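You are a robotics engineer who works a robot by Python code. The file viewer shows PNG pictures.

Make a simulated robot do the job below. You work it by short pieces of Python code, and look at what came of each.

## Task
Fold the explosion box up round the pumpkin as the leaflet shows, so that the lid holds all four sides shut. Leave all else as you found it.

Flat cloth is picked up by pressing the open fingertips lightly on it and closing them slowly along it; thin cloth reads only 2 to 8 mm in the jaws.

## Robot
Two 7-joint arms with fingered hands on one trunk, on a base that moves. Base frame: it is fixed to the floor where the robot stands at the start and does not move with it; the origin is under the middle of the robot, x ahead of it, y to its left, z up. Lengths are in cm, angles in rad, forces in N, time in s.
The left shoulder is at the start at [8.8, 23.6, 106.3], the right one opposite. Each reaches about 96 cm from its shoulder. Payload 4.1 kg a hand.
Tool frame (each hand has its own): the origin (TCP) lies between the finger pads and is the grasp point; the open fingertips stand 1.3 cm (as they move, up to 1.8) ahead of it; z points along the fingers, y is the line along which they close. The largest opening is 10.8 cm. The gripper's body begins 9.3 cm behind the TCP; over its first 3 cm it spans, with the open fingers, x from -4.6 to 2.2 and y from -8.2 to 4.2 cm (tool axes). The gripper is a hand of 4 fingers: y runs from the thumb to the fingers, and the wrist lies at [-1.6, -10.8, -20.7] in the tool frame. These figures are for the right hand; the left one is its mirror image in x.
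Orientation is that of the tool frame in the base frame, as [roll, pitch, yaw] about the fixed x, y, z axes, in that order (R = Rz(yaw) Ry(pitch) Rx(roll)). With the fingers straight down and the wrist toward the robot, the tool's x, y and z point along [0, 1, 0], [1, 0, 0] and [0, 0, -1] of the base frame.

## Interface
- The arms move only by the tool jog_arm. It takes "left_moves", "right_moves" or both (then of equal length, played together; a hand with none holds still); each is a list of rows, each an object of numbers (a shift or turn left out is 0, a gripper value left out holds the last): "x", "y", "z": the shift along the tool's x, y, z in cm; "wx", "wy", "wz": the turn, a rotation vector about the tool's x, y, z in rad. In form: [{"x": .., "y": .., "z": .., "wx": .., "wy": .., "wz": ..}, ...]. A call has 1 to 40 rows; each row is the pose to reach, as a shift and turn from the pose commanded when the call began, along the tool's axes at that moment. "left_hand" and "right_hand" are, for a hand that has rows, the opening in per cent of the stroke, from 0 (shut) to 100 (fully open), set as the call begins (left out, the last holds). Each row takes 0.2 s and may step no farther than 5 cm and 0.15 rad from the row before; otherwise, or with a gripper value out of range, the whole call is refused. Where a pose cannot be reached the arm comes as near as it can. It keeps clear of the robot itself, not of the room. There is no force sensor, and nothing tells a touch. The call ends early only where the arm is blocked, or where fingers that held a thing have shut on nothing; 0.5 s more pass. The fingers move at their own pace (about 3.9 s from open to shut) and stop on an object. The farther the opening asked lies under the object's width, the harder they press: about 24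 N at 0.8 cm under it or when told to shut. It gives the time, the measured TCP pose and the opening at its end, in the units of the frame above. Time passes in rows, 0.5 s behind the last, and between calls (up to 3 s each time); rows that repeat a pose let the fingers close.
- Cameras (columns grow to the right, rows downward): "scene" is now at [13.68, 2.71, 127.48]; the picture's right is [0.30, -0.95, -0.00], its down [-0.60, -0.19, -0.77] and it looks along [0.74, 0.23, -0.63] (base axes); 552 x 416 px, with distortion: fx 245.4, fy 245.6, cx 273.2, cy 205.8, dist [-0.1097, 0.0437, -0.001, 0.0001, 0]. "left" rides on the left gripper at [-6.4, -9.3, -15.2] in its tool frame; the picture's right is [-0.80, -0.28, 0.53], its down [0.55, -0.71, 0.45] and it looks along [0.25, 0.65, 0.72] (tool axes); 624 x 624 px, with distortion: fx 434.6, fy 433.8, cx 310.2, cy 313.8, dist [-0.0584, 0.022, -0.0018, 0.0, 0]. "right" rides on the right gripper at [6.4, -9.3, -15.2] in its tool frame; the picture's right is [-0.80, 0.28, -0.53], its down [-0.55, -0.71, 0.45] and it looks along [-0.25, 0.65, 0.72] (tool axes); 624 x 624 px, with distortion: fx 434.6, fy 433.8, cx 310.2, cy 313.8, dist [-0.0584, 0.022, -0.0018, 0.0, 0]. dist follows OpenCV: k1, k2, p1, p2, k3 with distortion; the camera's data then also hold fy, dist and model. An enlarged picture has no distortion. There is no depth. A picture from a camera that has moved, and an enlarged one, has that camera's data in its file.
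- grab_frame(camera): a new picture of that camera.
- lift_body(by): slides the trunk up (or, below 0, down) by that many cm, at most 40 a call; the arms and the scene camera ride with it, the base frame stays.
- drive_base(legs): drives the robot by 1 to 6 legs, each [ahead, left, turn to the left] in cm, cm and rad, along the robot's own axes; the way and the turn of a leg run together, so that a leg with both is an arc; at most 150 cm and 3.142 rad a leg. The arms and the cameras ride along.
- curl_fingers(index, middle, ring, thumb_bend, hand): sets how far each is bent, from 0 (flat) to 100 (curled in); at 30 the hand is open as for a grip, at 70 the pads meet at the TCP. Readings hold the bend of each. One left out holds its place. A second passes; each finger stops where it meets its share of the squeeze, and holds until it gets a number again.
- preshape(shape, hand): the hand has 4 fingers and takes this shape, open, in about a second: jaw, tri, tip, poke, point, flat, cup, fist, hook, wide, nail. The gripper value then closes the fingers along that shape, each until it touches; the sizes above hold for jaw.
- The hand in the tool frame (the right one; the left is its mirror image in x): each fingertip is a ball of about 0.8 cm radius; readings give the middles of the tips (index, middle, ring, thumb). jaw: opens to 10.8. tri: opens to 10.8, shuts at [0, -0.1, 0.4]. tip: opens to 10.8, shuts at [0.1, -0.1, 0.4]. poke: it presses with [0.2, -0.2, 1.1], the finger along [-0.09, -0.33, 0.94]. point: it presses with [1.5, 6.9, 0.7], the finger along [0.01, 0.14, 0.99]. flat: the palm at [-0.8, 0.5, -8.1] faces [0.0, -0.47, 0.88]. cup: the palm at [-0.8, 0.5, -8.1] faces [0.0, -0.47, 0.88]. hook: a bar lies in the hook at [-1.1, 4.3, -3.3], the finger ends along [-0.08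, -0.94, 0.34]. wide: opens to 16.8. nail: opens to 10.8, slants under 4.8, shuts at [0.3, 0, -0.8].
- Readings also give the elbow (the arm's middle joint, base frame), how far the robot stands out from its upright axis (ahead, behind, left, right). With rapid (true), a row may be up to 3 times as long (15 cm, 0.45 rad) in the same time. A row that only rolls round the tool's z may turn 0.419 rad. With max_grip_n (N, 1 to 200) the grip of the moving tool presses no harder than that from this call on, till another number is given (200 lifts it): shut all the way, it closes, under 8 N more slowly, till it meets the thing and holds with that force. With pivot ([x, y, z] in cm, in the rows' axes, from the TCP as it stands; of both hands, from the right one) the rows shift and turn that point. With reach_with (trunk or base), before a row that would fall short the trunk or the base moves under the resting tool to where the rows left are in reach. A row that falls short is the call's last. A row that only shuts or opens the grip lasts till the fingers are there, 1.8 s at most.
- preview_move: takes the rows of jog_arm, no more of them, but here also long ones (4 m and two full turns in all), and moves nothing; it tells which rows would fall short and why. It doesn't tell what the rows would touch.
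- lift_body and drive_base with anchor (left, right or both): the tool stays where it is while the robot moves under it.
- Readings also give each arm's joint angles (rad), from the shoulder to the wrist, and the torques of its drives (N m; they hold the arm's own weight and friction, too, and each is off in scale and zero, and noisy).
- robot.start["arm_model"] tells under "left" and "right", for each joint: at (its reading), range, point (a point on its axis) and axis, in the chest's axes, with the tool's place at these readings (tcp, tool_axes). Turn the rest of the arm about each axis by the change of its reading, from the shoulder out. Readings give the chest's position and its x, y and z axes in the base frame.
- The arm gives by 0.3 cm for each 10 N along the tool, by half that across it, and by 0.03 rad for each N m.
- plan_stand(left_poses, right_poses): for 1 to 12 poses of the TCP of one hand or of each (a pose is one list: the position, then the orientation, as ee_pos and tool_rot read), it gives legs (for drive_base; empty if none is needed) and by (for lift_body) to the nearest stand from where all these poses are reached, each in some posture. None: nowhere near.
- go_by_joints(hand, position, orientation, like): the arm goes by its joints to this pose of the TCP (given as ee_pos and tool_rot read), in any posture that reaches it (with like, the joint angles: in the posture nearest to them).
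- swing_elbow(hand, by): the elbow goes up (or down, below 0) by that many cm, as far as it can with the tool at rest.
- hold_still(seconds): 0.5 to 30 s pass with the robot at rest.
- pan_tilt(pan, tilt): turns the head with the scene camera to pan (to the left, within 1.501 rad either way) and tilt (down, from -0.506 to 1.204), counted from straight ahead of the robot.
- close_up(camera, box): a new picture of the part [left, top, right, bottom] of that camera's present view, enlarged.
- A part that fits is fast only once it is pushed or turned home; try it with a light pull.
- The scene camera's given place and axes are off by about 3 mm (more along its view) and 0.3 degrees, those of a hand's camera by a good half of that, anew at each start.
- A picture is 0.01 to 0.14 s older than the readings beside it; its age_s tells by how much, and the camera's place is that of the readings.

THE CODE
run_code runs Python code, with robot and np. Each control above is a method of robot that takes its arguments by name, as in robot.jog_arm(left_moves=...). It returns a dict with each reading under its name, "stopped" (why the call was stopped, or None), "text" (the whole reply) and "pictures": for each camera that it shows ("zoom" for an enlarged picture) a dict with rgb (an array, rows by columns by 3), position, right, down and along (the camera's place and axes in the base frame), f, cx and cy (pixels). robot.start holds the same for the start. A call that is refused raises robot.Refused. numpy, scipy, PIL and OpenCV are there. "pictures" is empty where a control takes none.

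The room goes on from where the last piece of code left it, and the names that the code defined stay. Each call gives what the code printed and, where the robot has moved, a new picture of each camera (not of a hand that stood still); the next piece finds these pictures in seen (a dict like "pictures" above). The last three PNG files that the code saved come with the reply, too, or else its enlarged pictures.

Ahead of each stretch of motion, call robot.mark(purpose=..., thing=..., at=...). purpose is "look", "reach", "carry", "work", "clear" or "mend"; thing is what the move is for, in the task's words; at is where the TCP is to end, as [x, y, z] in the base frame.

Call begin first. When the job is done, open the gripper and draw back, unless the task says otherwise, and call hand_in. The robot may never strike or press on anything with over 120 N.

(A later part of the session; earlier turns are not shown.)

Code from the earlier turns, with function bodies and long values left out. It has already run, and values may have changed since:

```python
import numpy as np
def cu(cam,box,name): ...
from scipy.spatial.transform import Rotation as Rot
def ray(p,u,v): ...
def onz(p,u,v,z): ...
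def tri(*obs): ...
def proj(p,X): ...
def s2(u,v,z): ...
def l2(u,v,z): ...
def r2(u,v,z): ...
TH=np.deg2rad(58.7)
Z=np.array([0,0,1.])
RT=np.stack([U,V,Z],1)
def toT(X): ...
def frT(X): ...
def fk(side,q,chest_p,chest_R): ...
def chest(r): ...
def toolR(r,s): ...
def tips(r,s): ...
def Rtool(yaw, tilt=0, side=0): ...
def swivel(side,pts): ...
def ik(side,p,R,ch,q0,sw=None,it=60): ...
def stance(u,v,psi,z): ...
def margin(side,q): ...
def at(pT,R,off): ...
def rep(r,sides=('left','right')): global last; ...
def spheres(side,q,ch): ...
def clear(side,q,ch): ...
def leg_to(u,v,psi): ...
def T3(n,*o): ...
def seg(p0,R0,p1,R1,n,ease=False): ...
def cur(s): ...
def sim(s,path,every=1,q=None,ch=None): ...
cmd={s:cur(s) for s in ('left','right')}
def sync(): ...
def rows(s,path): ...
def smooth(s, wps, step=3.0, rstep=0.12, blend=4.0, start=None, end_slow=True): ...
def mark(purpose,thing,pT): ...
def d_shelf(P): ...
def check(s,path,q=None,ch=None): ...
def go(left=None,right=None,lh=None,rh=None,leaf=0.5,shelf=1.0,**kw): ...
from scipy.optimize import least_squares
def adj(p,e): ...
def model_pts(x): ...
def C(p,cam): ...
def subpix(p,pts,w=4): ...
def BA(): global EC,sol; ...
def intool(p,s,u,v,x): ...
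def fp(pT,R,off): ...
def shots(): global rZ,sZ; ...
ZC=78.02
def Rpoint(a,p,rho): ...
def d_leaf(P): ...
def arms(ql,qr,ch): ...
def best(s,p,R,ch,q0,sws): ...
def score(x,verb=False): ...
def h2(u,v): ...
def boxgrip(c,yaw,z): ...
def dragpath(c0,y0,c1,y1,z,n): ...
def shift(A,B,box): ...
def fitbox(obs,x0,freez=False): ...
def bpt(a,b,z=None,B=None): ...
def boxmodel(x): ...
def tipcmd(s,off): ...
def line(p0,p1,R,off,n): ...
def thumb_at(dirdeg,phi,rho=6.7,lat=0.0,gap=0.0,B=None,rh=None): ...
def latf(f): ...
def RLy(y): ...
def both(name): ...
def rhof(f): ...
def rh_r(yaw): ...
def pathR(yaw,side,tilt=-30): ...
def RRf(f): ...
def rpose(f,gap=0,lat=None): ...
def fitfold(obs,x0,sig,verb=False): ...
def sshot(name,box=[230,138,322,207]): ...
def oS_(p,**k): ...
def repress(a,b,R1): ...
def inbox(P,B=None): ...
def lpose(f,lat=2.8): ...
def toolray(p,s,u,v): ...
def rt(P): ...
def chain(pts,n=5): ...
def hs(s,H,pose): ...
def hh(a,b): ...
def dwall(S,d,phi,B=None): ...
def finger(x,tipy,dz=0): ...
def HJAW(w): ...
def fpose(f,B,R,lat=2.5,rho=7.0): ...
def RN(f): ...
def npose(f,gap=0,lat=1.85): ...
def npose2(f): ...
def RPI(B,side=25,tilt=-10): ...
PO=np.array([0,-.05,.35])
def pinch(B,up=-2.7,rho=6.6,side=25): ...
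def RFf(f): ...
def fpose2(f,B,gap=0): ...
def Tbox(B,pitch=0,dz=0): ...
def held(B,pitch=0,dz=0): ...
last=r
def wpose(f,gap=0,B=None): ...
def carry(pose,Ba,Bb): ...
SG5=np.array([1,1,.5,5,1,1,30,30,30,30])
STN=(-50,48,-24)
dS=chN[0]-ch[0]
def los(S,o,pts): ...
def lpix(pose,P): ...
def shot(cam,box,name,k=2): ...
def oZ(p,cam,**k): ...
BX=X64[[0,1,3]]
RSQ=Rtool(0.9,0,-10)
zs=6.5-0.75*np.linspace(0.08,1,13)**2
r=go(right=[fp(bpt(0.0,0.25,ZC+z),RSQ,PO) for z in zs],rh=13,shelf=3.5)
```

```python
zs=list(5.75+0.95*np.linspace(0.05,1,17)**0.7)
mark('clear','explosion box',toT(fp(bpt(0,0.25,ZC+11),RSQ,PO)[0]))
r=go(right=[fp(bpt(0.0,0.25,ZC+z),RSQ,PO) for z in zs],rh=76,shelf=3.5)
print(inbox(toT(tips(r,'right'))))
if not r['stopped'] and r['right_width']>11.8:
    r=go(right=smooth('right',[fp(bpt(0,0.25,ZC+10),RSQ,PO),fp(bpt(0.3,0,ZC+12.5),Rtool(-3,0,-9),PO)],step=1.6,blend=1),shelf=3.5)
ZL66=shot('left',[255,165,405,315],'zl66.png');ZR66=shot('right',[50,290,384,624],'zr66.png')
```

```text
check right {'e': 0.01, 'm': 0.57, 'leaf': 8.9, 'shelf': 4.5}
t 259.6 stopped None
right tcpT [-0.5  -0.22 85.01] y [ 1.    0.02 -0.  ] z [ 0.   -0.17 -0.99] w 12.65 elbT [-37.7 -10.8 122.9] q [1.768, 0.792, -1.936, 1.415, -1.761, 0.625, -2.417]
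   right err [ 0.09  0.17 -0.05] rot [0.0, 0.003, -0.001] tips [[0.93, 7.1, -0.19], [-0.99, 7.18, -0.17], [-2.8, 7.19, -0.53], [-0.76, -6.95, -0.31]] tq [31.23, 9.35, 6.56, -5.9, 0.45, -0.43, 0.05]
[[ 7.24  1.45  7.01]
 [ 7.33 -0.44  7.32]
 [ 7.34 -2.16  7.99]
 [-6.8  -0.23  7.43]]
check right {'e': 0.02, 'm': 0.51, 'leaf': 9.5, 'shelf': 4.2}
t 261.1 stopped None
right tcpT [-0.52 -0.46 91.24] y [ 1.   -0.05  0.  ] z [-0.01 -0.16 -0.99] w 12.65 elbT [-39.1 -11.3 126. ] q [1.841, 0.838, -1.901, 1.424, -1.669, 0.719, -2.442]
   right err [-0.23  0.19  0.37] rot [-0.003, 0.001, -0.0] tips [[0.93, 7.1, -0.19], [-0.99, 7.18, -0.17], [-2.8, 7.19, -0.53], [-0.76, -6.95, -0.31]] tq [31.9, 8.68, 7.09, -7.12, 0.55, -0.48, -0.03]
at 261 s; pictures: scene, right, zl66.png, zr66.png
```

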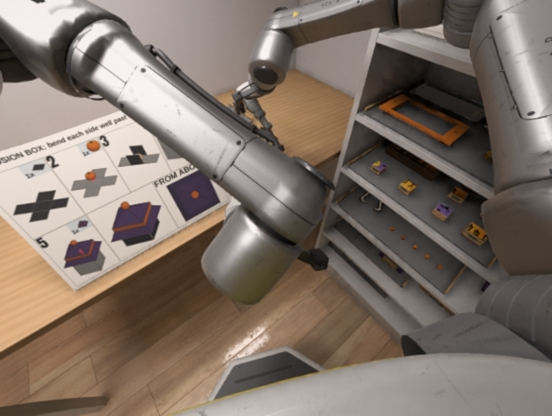

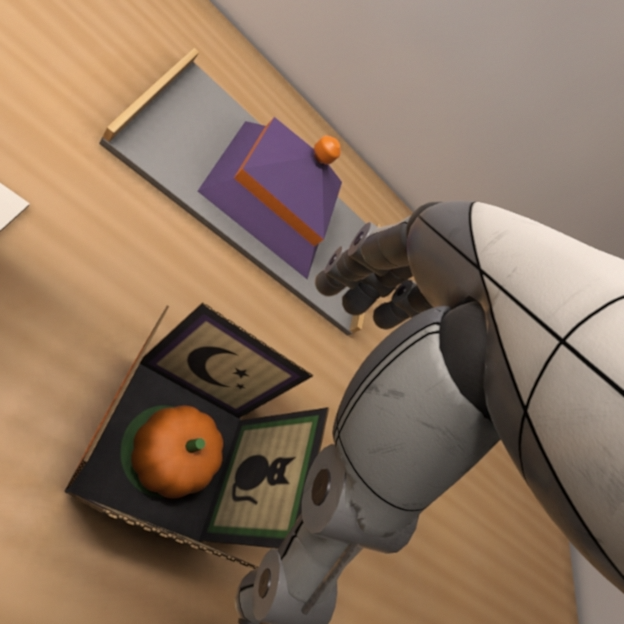

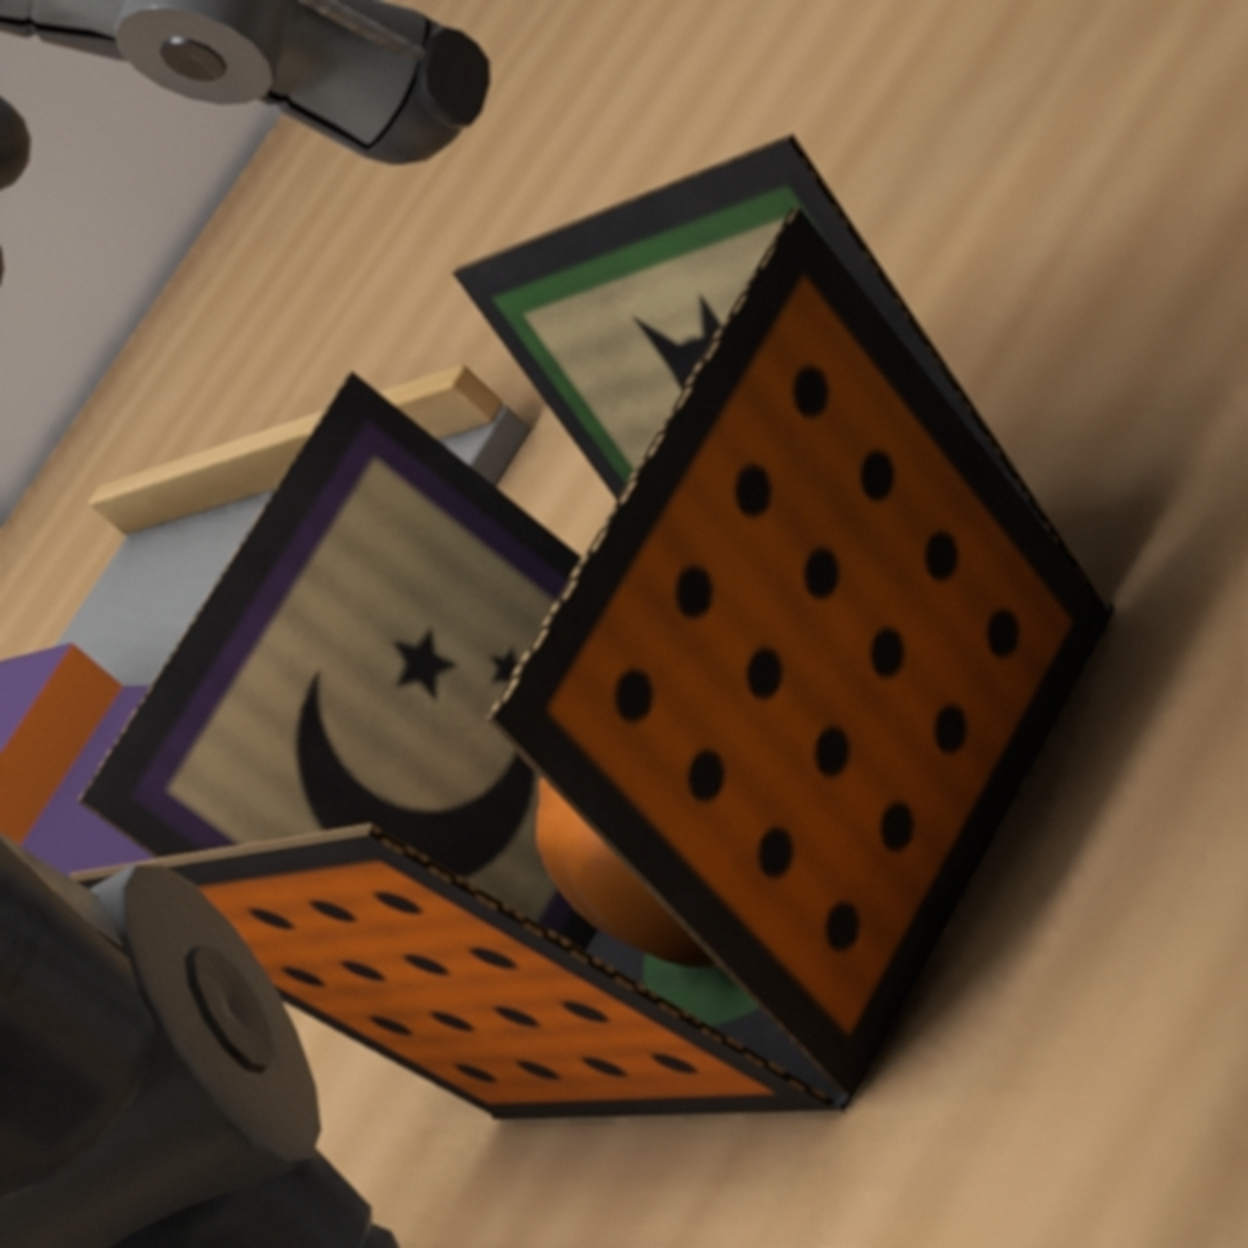

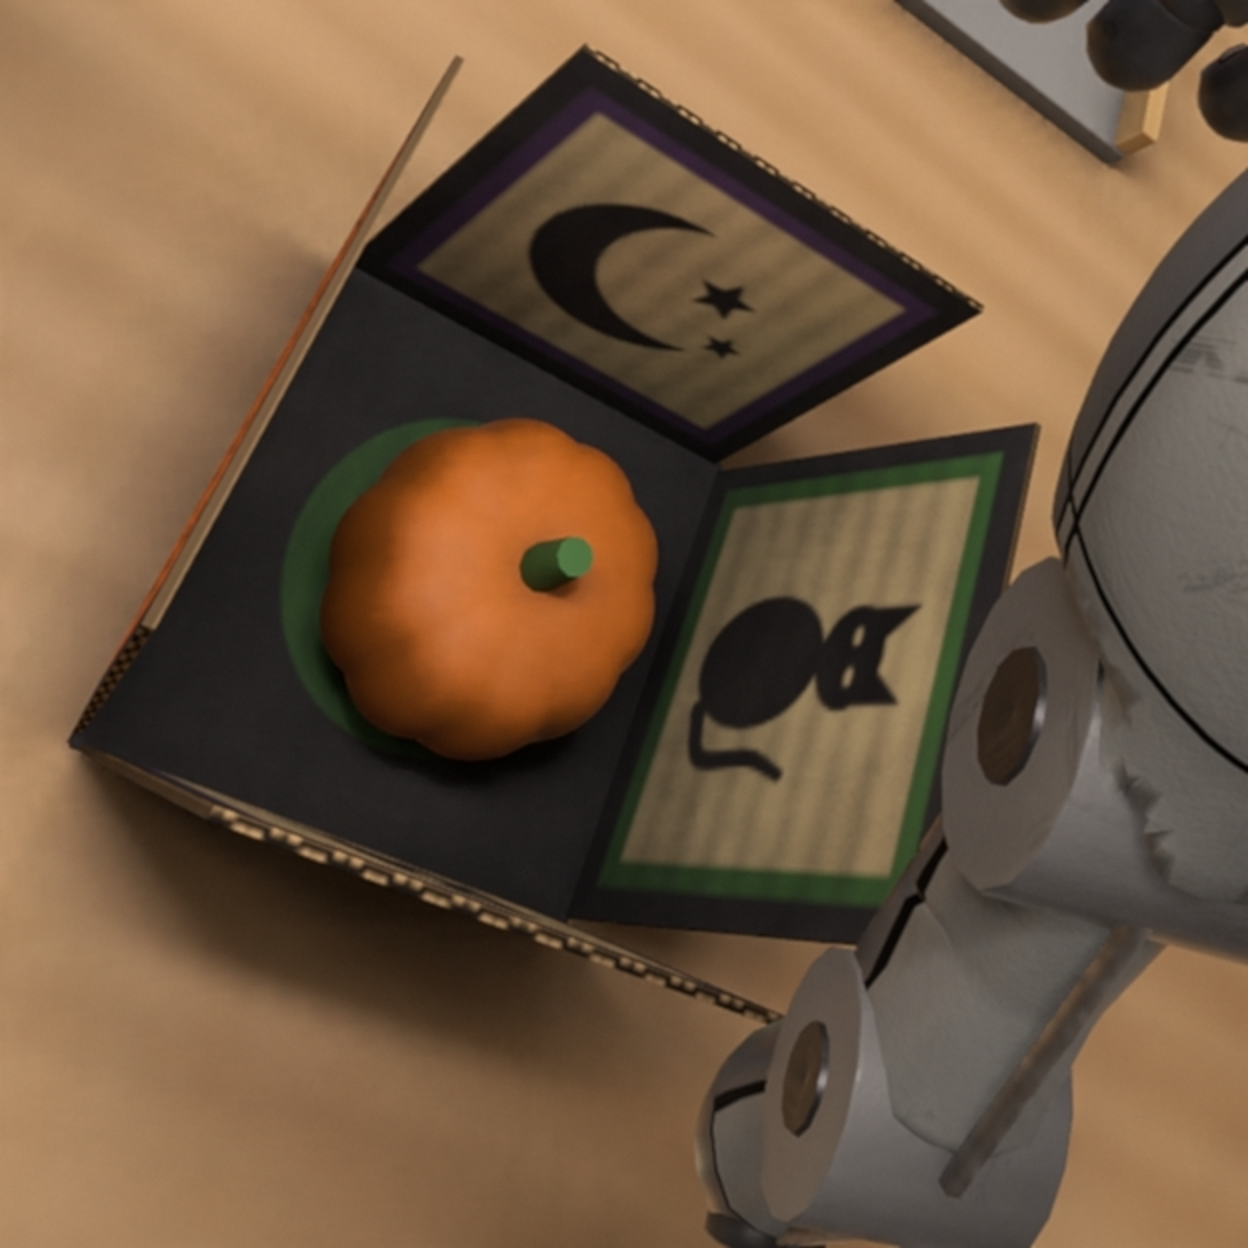

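```python
oL=oZ(ZL66,'left',catA=(793,137),catB=(454,273),moA=(352,372),moB=(81,800),batB=(373,829),ghA=(492,715),ghB=(796,209),ghb=(1112,610),batb=(843,1105),bata=(495,1115))
oR=oZ(ZR66,'right',batA=(460,58),batB=(149,626),moB=(585,46),moA=(982,308),ghA=(212,812),batb=(72,738),catb=(720,470),cata=(568,919),catB=(1037,424))
X66=fitfold([oL,oR],[BX[0],BX[1],ZC,BX[2],0,0,82,80,80,79],SG5)
XL66=fitfold([oL],X66,np.array([1,1,.3,5,.3,.3,30,30,30,30]));XR66=fitfold([oR],X66,np.array([1,1,.3,5,.3,.3,30,30,30,30]))
BX=X66[[0,1,3]]
print('stem',inbox(toT(onz(oR[0],*h2(574,556),XR66[2]+4.85)),XR66[[0,1,3]]))
G=robot.grab_frame(camera='scene')['pictures']['scene']
print('foot of the bar',toT(onz(G,105,402,0)),'base front corners',toT(onz(G,286,347,20)),toT(onz(G,236,356,20)))
print('start base',toT(np.zeros(3)),np.rad2deg(-TH),leg_to(*STN),last['stands out'])
```

```text
fold [-0.45 -0.32 77.78  2.8  -0.14 -0.12 80.78 80.22 80.87 78.94] res cm 0.16
fold [-0.41 -0.23 77.74  3.02 -0.17  0.05 81.75 79.94 81.14 78.59] res cm 0.1
fold [-0.55 -0.3  78.05  3.   -0.05 -0.14 81.46 80.27 80.97 78.72] res cm 0.08
stem [[-0.33  0.02  4.88]]
foot of the bar [-11.28  94.03   0.  ] base front corners [-43.9   20.03  20.  ] [-34.19  37.84  20.  ]
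start base [-56.38  58.18   0.  ] -58.7 [8.328792896540184, 12.62915465102377, -0.0023707495579676774] [82.5, 28.9, 30.5, 45.6]
at 261 s; pictures: none, as the robot has not moved
```

```python
RK=Rtool(-30,0,0);dT=dS@RT
pr=smooth('right',[fp(np.array([24.3,1.2,93.0])-dT,RK,PO)],step=2.2,rstep=0.09)
mark('reach','lid',[25.1,1.2,86.7])
r=go(right=pr,shelf=3.5)
r=robot.preshape(shape='tri',hand='right');rep(r,('right',));print(r['right_fingertips'])
for s in ('left','right'):
    q=np.array(last[s+'_joint angles']);c0=chest(last)
    print(s,[clear(s,q,(c0[0]+dS*a,c0[1])) for a in (0,.5,1,1.1)])
S=hs('left',HJAW(1.7),(cur('left')[0]+dS,cur('left')[1]));print((d_leaf(S[:,:3])-S[:,3]).min())
```

```text
check right {'e': 0.0, 'm': 0.45, 'leaf': 7.6, 'shelf': 4.5}
t 263.5 stopped None
right tcpT [12.   -7.12 93.54] y [ 0.86 -0.5  -0.  ] z [ 0.  0. -1.] w 12.65 elbT [-31.7  -4.8 119.1] q [1.709, 0.55, -1.787, 0.648, -1.424, 0.897, -2.52]
   right err [-0.12  0.09  0.19] rot [0.001, 0.004, 0.005] tips [[0.93, 7.1, -0.19], [-0.99, 7.18, -0.17], [-2.8, 7.19, -0.53], [-0.76, -6.95, -0.31]] tq [36.6, 11.68, 5.09, -6.87, 0.67, -0.69, 0.05]
t 264.4 stopped None
right tcpT [12.   -7.15 93.53] y [ 0.86 -0.5  -0.  ] z [ 0.  0. -1.] w 10.44 elbT [-31.7  -4.8 119.1] q [1.709, 0.552, -1.787, 0.648, -1.426, 0.897, -2.519]
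[[0.87, 6.19, 0.38], [-0.99, 6.17, 0.38], [-2.65, -0.76, -5.6], [-0.72, -6.06, 0.28]]
left [(21.7, 38.6), (18.0, 42.8), (13.1, 47.0), (12.1, 47.8)]
right [(10.0, 10.6), (9.4, 14.8), (9.9, 19.0), (9.5, 19.8)]
7.5979657743561155
at 264 s; pictures: scene, right
```

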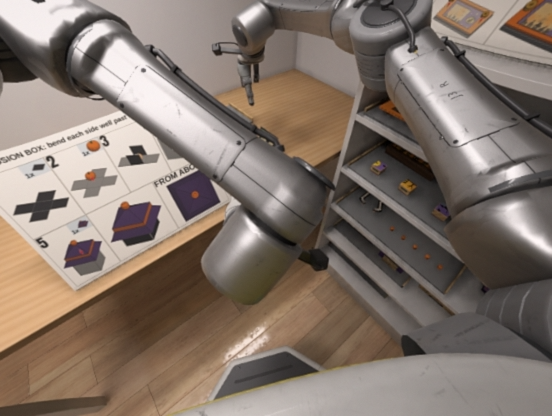

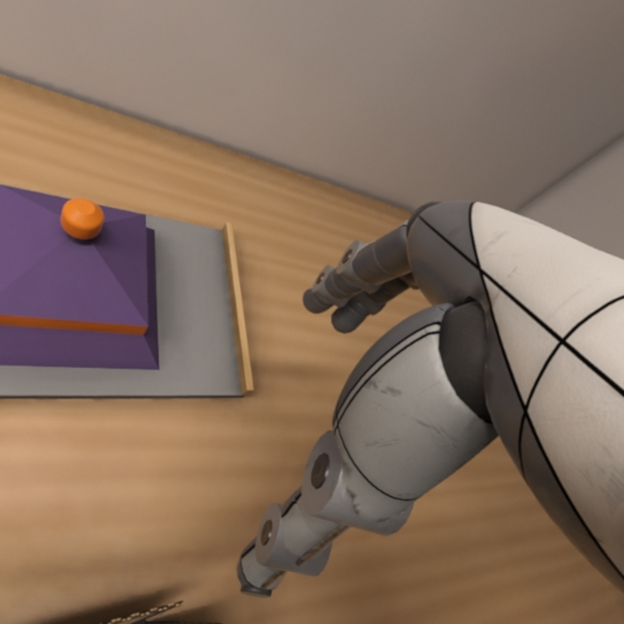

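```python
r=robot.drive_base(legs=[leg_to(*STN)]);rep(r);sync();print(toT(np.array(r['chest position'])))
ZR67=shot('right',[60,200,440,580],'zr67.png');L67=robot.grab_frame(camera='left')['pictures']['left']
```

```text
t 266.4 stopped None
left tcpT [-14.98  26.37  91.55] y [ 0.74 -0.61  0.29] z [ 0.32 -0.07 -0.95] w 1.73 elbT [ -2.5  45.8 126.2] q [1.951, 0.333, -1.539, 2.309, -2.208, 1.747, -1.016]
right tcpT [24.69  1.03 93.43] y [ 0.87 -0.5  -0.  ] z [-0.  0. -1.] w 10.43 elbT [-19.1   3.8 119.1] q [1.709, 0.552, -1.787, 0.649, -1.426, 0.897, -2.517]
[-49.88  47.83 110.37]
at 266 s; pictures: scene, right, left, zr67.png
```

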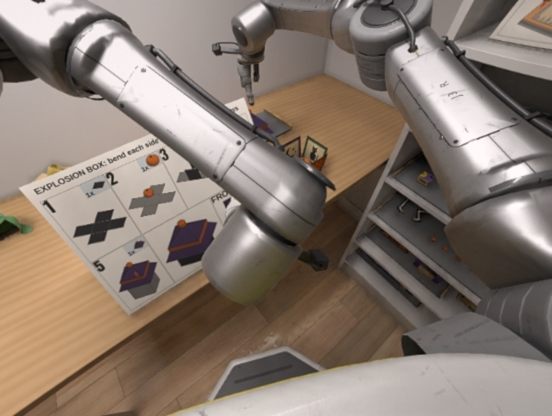

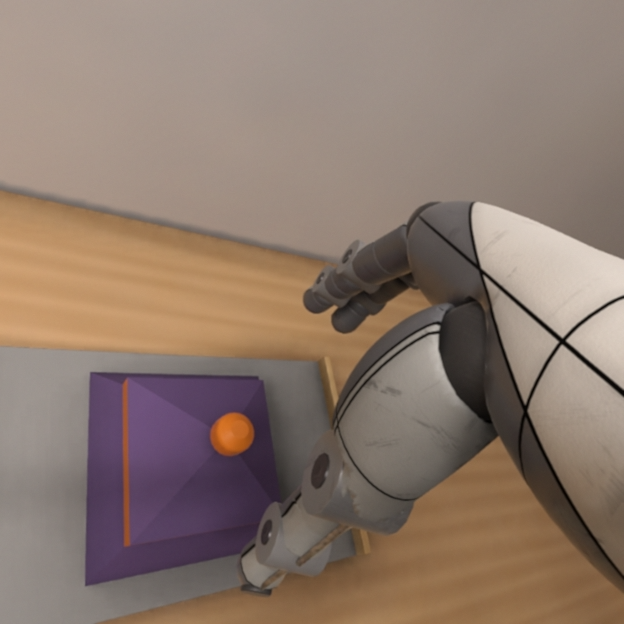

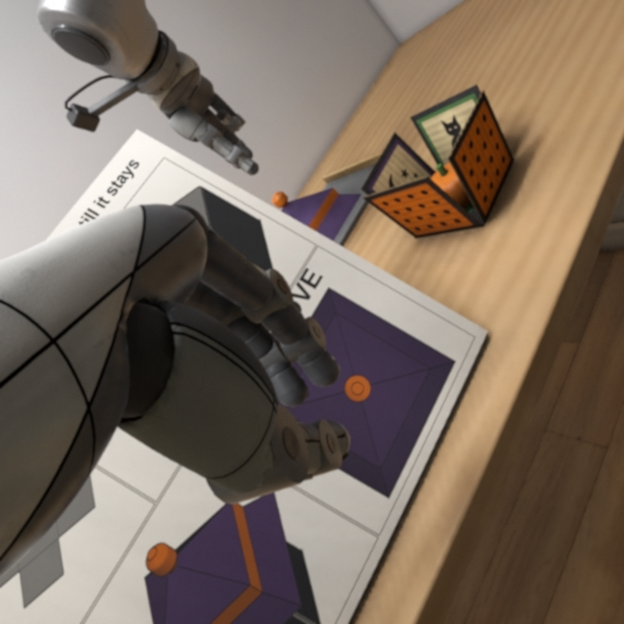

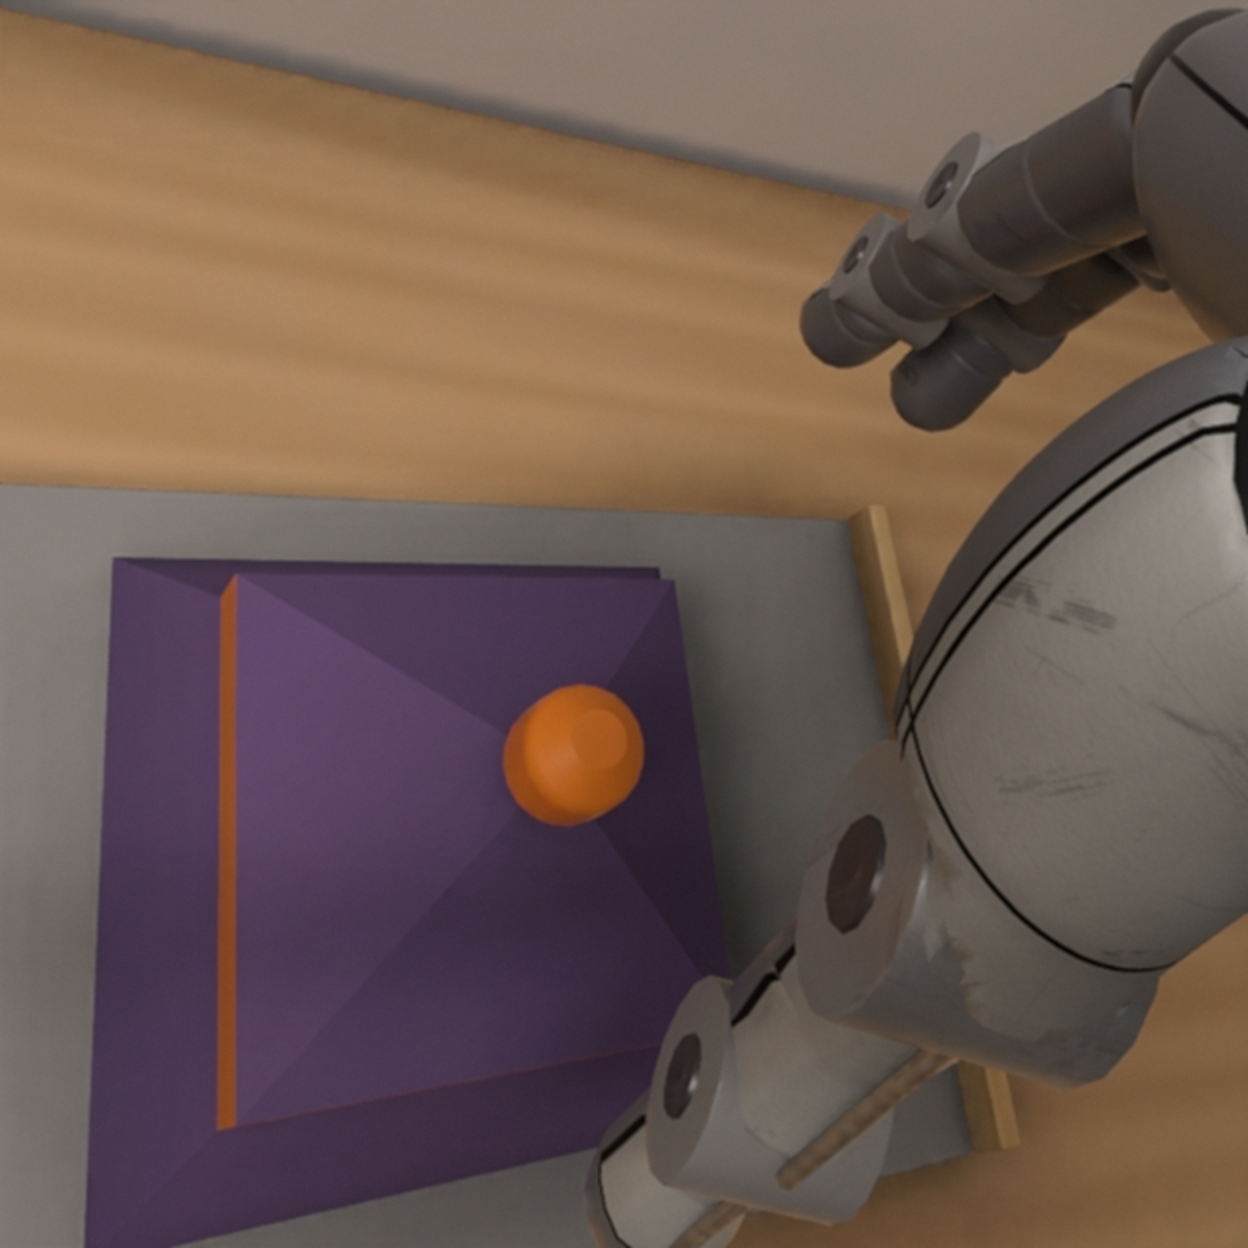

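```python
LD=np.array([6.25,4.62,2.25,3.53,8.6,7.55])
def lidmodel(x,D=None):
    D=LD if D is None else D
    R=Rot.from_euler('xyz',np.deg2rad([x[5],x[4],x[3]])).as_matrix();o={'kt':[0,0,D[4]],'kc':[0,0,D[5]]}
    for n,(a,b) in dict(FL=(1,1),FR=(1,-1),NL=(-1,1),NR=(-1,-1)).items():
        o['s'+n]=[a*D[0],b*D[0],0];o['b'+n]=[a*D[1],b*D[1],D[2]];o['t'+n]=[a*D[1],b*D[1],D[3]]
    return {k:R@np.array(v)+x[:3] for k,v in o.items()}
def fitlid(obs,x0,sig,sd=1e-3,verb=False):
    x0=np.r_[np.array(x0,float),LD];sg=np.r_[sig,np.ones(6)*sd]
    def f(x):
        M=lidmodel(x[:6],x[6:])
        return np.concatenate([((proj(p,frT([M[n] for n in d]))-np.array(list(d.values())))/p['f']*np.linalg.norm(frT([M[n] for n in d])-p['position'],axis=1)[:,None]/0.05).ravel() for p,d in obs]+[(x-x0)/sg])
    s=least_squares(f,x0);print('lid',s.x[:6],s.x[6:] if sd>0.01 else '','res cm',(np.abs(s.fun[:-12]).max()*0.05).round(2))
    if verb:
        i=0
        for p,d in obs:
            print({n:(s.fun[i+2*k:i+2*k+2]*0.05).round(2).tolist() for k,n in enumerate(d)});i+=2*len(d)
    return s.x
oR=oZ(ZR67,'right',sFL=(113,557),sFR=(659,568),tFL=(237,574),tFR=(674,580),bFL=(221,598),bNL=(218,1130),tNL=(236,1128),kt=(599,738),kc=(574,755))
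oR2=(C(seen['right'],'right'),dict(sNL=(85,585)))
oL=(C(L67,'left'),dict(kc=(280,199)))
Y=fitlid([oR,oR2],[25.1,1.2,78.75,0,0,0],[2,2,.5,5,.2,.2],verb=True)
Y2=fitlid([oR,oR2,oL],[25.1,1.2,78.75,0,0,0],[2,2,.5,5,.2,.2],sd=0.2,verb=True)
```

```text
lid [24.94  1.15 78.91  1.75 -0.05 -0.03]  res cm 0.06
{'sFL': [0.01, 0.01], 'sFR': [0.0, -0.02], 'tFL': [-0.02, 0.02], 'tFR': [-0.02, 0.01], 'bFL': [0.01, -0.01], 'bNL': [0.0, -0.02], 'tNL': [-0.01, -0.06], 'kt': [0.01, 0.02], 'kc': [0.01, -0.01]}
{'sNL': [-0.01, 0.06]}
lid [24.95  1.12 78.82  1.76 -0.01 -0.02] [6.26 4.64 2.23 3.57 8.61 7.48] res cm 0.05
{'sFL': [0.02, 0.02], 'sFR': [-0.01, -0.01], 'tFL': [-0.02, -0.0], 'tFR': [-0.0, -0.01], 'bFL': [-0.0, -0.01], 'bNL': [-0.01, -0.0], 'tNL': [-0.02, -0.05], 'kt': [0.01, 0.01], 'kc': [-0.03, 0.01]}
{'sNL': [0.01, 0.04]}
{'kc': [0.02, -0.05]}
at 266 s; pictures: none, as the robot has not moved
```

```python
LD=Y2[6:].copy();KO=np.array([-0.03,0.07,0.38]);KN=np.array([24.95,1.13,86.35])
pr=line(tipcmd('right',KO),KN,RK,KO,10)
mark('reach','lid',toT(pr[-1][0]))
r=go(right=pr,rh=40,max_grip_n=20)
print(toT(tips(r,'right'))-KN)
ZR68=shot('right',[20,230,400,610],'zr68.png')
```

```text
check right {'e': 0.01, 'm': 0.46, 'leaf': 6.0, 'shelf': 19.4}
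t 268.8 stopped None
right tcpT [24.87  1.27 86.69] y [ 0.87 -0.5  -0.  ] z [-0.  0. -1.] w 4.22 elbT [-17.9   4.2 115.3] q [1.625, 0.506, -1.803, 0.621, -1.461, 0.817, -2.484]
   right err [-0.04  0.08 -0.04] rot [0.003, 0.004, 0.002] tips [[0.86, 2.95, 0.35], [-0.94, 2.9, 0.43], [-2.76, -0.83, -5.98], [-0.24, -3.02, 0.4]] tq [37.23, 12.27, 5.56, -6.48, 0.66, -0.61, 0.0]
[[ 2.9  -0.59 -0.01]
 [ 1.95 -2.12 -0.1 ]
 [-2.18 -1.86  6.31]
 [-2.82  1.45 -0.05]]
at 269 s; pictures: scene, right, zr68.png
```

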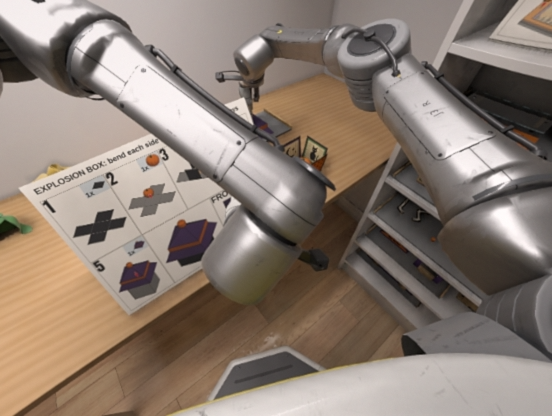

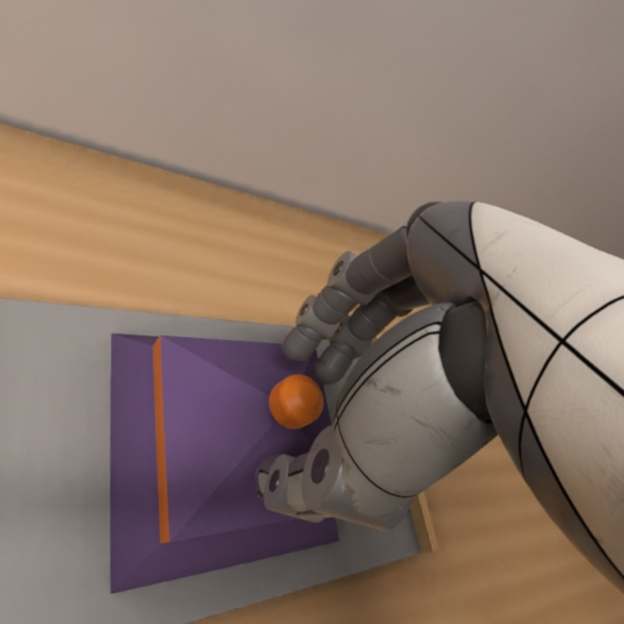

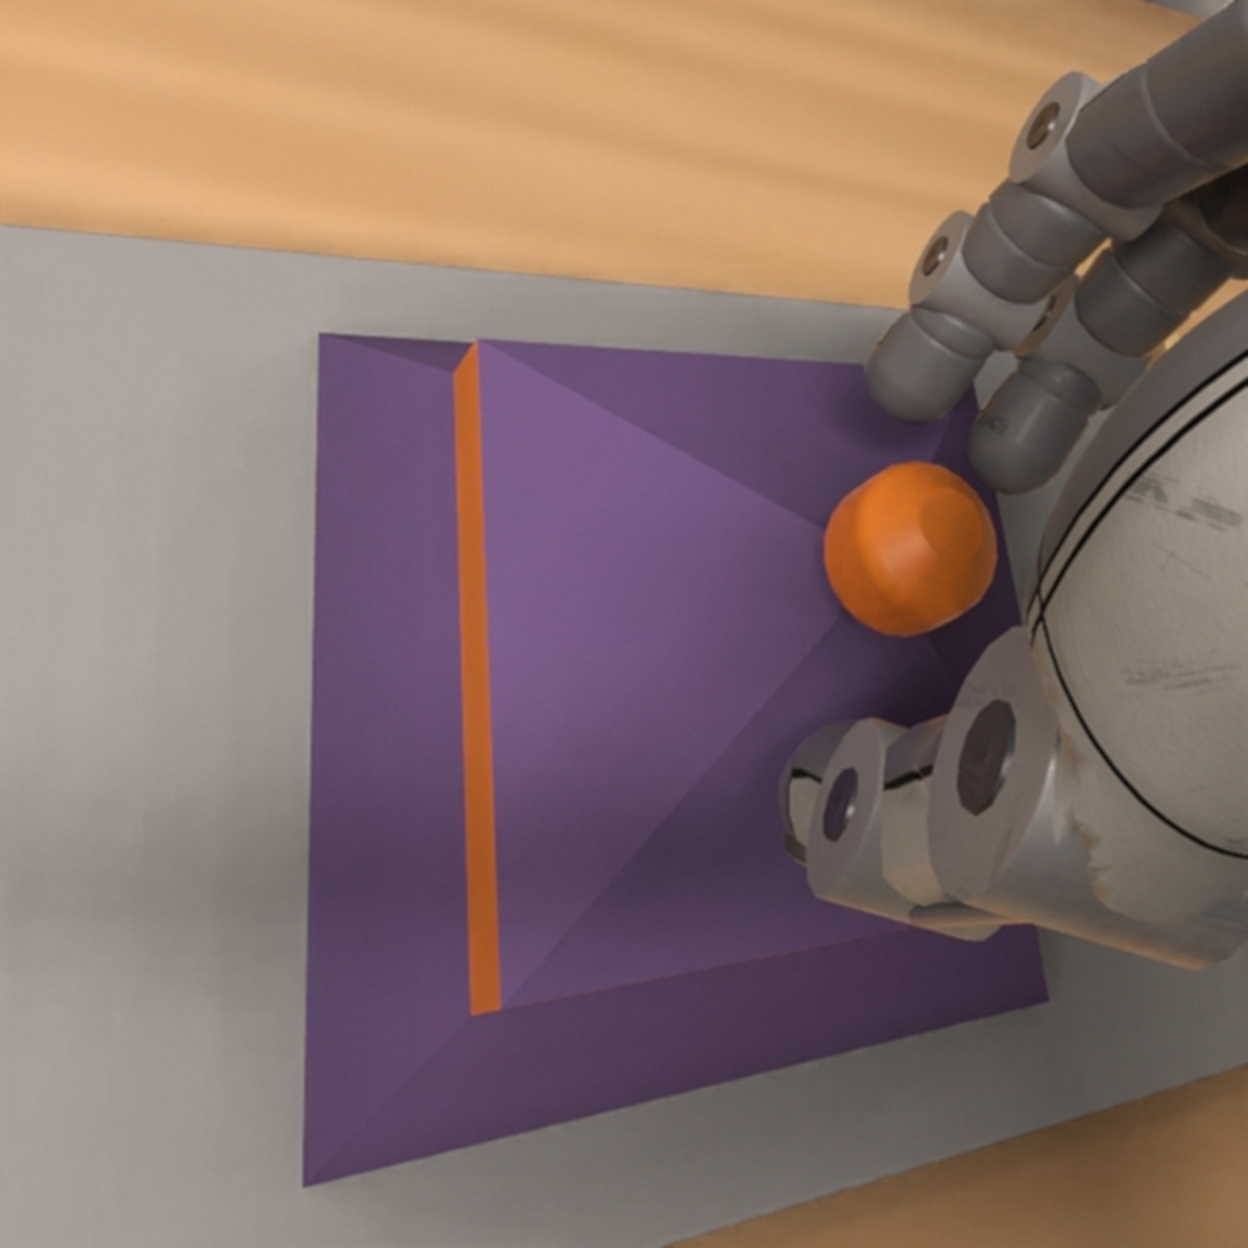

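```python
oR=oZ(ZR68,'right',sFL=(319,332),sNL=(303,1187),sNR=(1049,1000),tFL=(477,339),bFL=(454,374),bNL=(471,1016),tNL=(501,1009),kt=(951,524),kc=(911,548))
Y=fitlid([oR],Y2[:6],[2,2,.5,5,.5,.5])
kc=lidmodel(Y[:6])['kc'];P0,R0=cur('right');k=R0.T@(frT(kc)-P0);print('knob in tool',k)
print('tips px',(proj(oR[0],tips(last,'right'))+.25)*2)
if np.abs(k-KO).max()<0.3:
    r=go(right=[cmd['right']],rh=0,max_grip_n=20)
    ZR69=shot('right',[20,230,400,610],'zr69.png')
```

```text
lid [25.18  1.14 78.8   1.73  0.04  0.01]  res cm 0.02
knob in tool [0.04 0.35 0.4 ]
tips px [[ 920.3   374.35]
 [1011.49  441.8 ]
 [1402.65  591.61]
 [ 844.4   789.55]]
check right {'e': 0.0, 'm': 0.48, 'leaf': 6.0, 'shelf': 19.8}
t 270.7 stopped None
right tcpT [24.88  1.28 86.72] y [ 0.87 -0.5  -0.  ] z [-0.  0. -1.] w 1.39 elbT [-18.2   3.3 115.3] q [1.627, 0.506, -1.803, 0.623, -1.461, 0.817, -2.484]
   right err [-0.03  0.09 -0.01] rot [0.003, 0.004, 0.002] tips [[0.89, 1.58, 0.44], [-0.98, 1.45, 0.47], [-2.65, -0.79, -6.58], [-0.02, -1.43, 0.29]] tq [36.62, 12.56, 5.67, -7.4, 0.67, -0.51, -0.11]
at 271 s; pictures: scene, right, zr69.png
```

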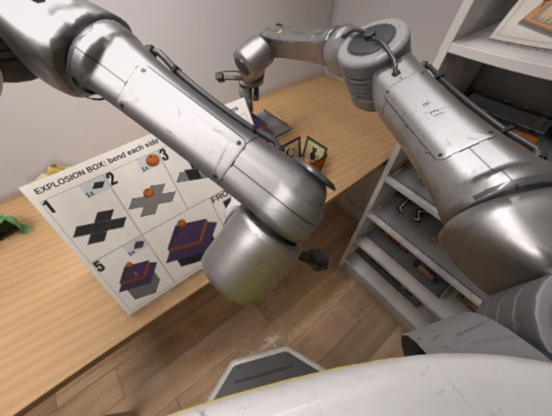

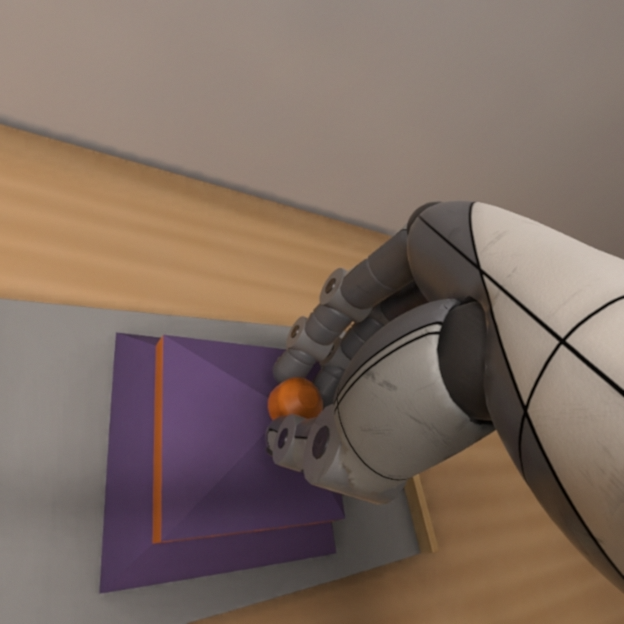

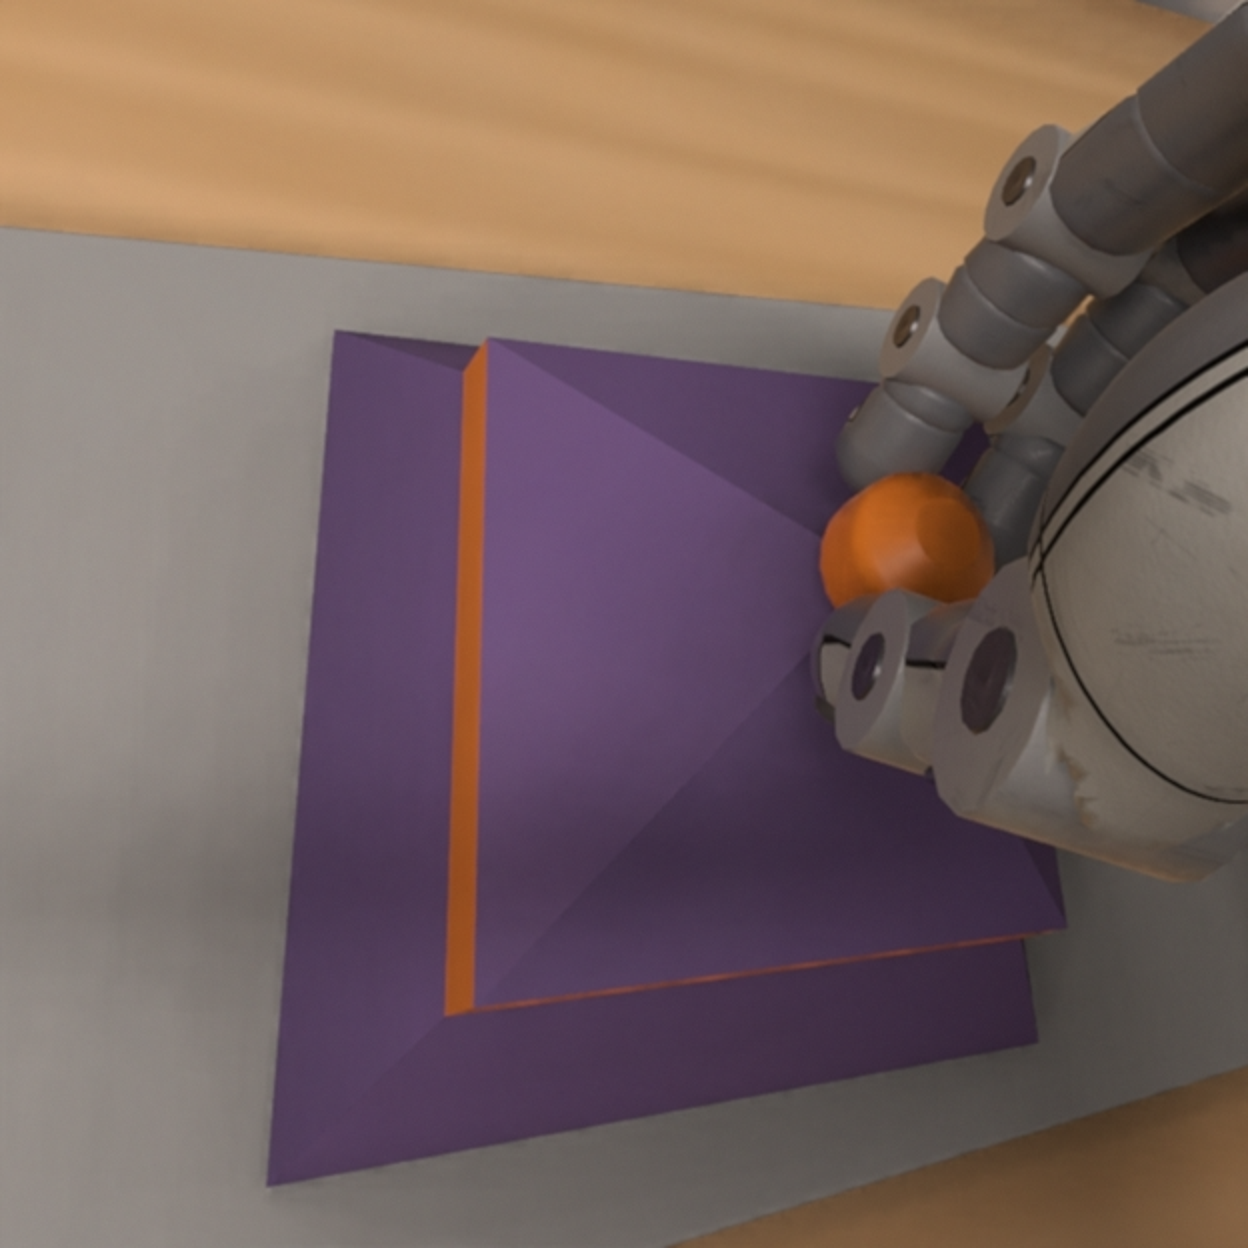

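```python
oR=oZ(ZR69,'right',sFL=(334,329),sNL=(267,1186),sNR=(1038,1042),tFL=(488,337),bFL=(464,371),bNL=(445,1016),tNL=(474,1008),tNR=(1067,927),kt=(949,535))
Y=fitlid([oR],Y2[:6],[2,2,.5,5,5,5])
def lidT(x): return frT(x[:3]),RT@Rot.from_euler('xyz',np.deg2rad([x[5],x[4],x[3]])).as_matrix()
def setgrip(Y):
    global GR
    p,R=lidT(Y);P0,R0=cur('right');GR=(R.T@(P0-p),R.T@R0)
def lidpose(u,v,z,yaw,pitch=0,roll=0):
    p,R=lidT([u,v,z,yaw,pitch,roll]);return p+R@GR[0],R@GR[1]
setgrip(Y)
oL=(C(L67,'left'),dict(catA=(477,86),catB=(412,117),moA=(395,133),moB=(362,190),batA=(365,198),batB=(429,178),ghA=(451,160),ghB=(483,91),ghb=(514,161),batb=(484,224),bata=(417,237)))
XL=fitfold([oL],XL66,np.array([1,1,.15,5,.3,.3,.5,.5,.5,.5]));BX=XL[[0,1,3]]
p0,R0=cmd['right']
up=[(p0+Z*d,R0) for d in (0.3,0.9,1.8)]
pr=up+smooth('right',[(p0+Z*5,R0),lidpose(15,0.3,90.5,BX[2]),lidpose(BX[0]+1.0,BX[1]-0.5,91.0,BX[2])],step=2.4,blend=2.5,start=up[-1])
c,Q=check('right',pr);print(c,min(arms(np.array(last['left_joint angles']),q,chest(last)) for q in Q))
mark('carry','lid',toT(lidpose(BX[0],BX[1],82.5,BX[2])[0]))
r=go(right=pr,shelf=4,leaf=2)
print(clear('right',np.array(last['right_joint angles']),chest(last)))
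ZR70=shot('right',[20,244,400,624],'zr70.png');ZL70=shot('left',[280,0,530,250],'zl70.png')
```

```text
lid [24.96  1.25 78.86 -1.46  0.65  0.13]  res cm 0.03
fold [-0.29 -0.75 77.56  3.05 -0.22 -0.24 81.24 79.7  80.93 78.3 ] res cm 0.19
{'e': np.float64(0.01), 'm': np.float64(0.47), 'leaf': np.float64(6.1), 'shelf': np.float64(6.0)} 8.1
check right {'e': 0.01, 'm': 0.47, 'leaf': 6.1, 'shelf': 6.0}
t 274.8 stopped None
right tcpT [ 0.36 -1.44 98.85] y [ 0.9  -0.43  0.01] z [ 0.02  0.   -1.  ] w 1.29 elbT [-40.1  -9.2 129.9] q [1.957, 1.244, -1.906, 1.728, -1.689, 0.878, -2.129]
   right err [-0.17 -0.23 -0.01] rot [-0.004, 0.002, 0.003] tips [[0.89, 1.58, 0.44], [-0.97, 1.33, 0.46], [-2.71, -0.41, -7.1], [-0.02, -1.43, 0.29]] tq [25.93, 2.02, 7.95, -6.71, 0.4, -0.32, -0.17]
(13.3, 5.8)
at 275 s; pictures: scene, right, zr70.png, zl70.png
```

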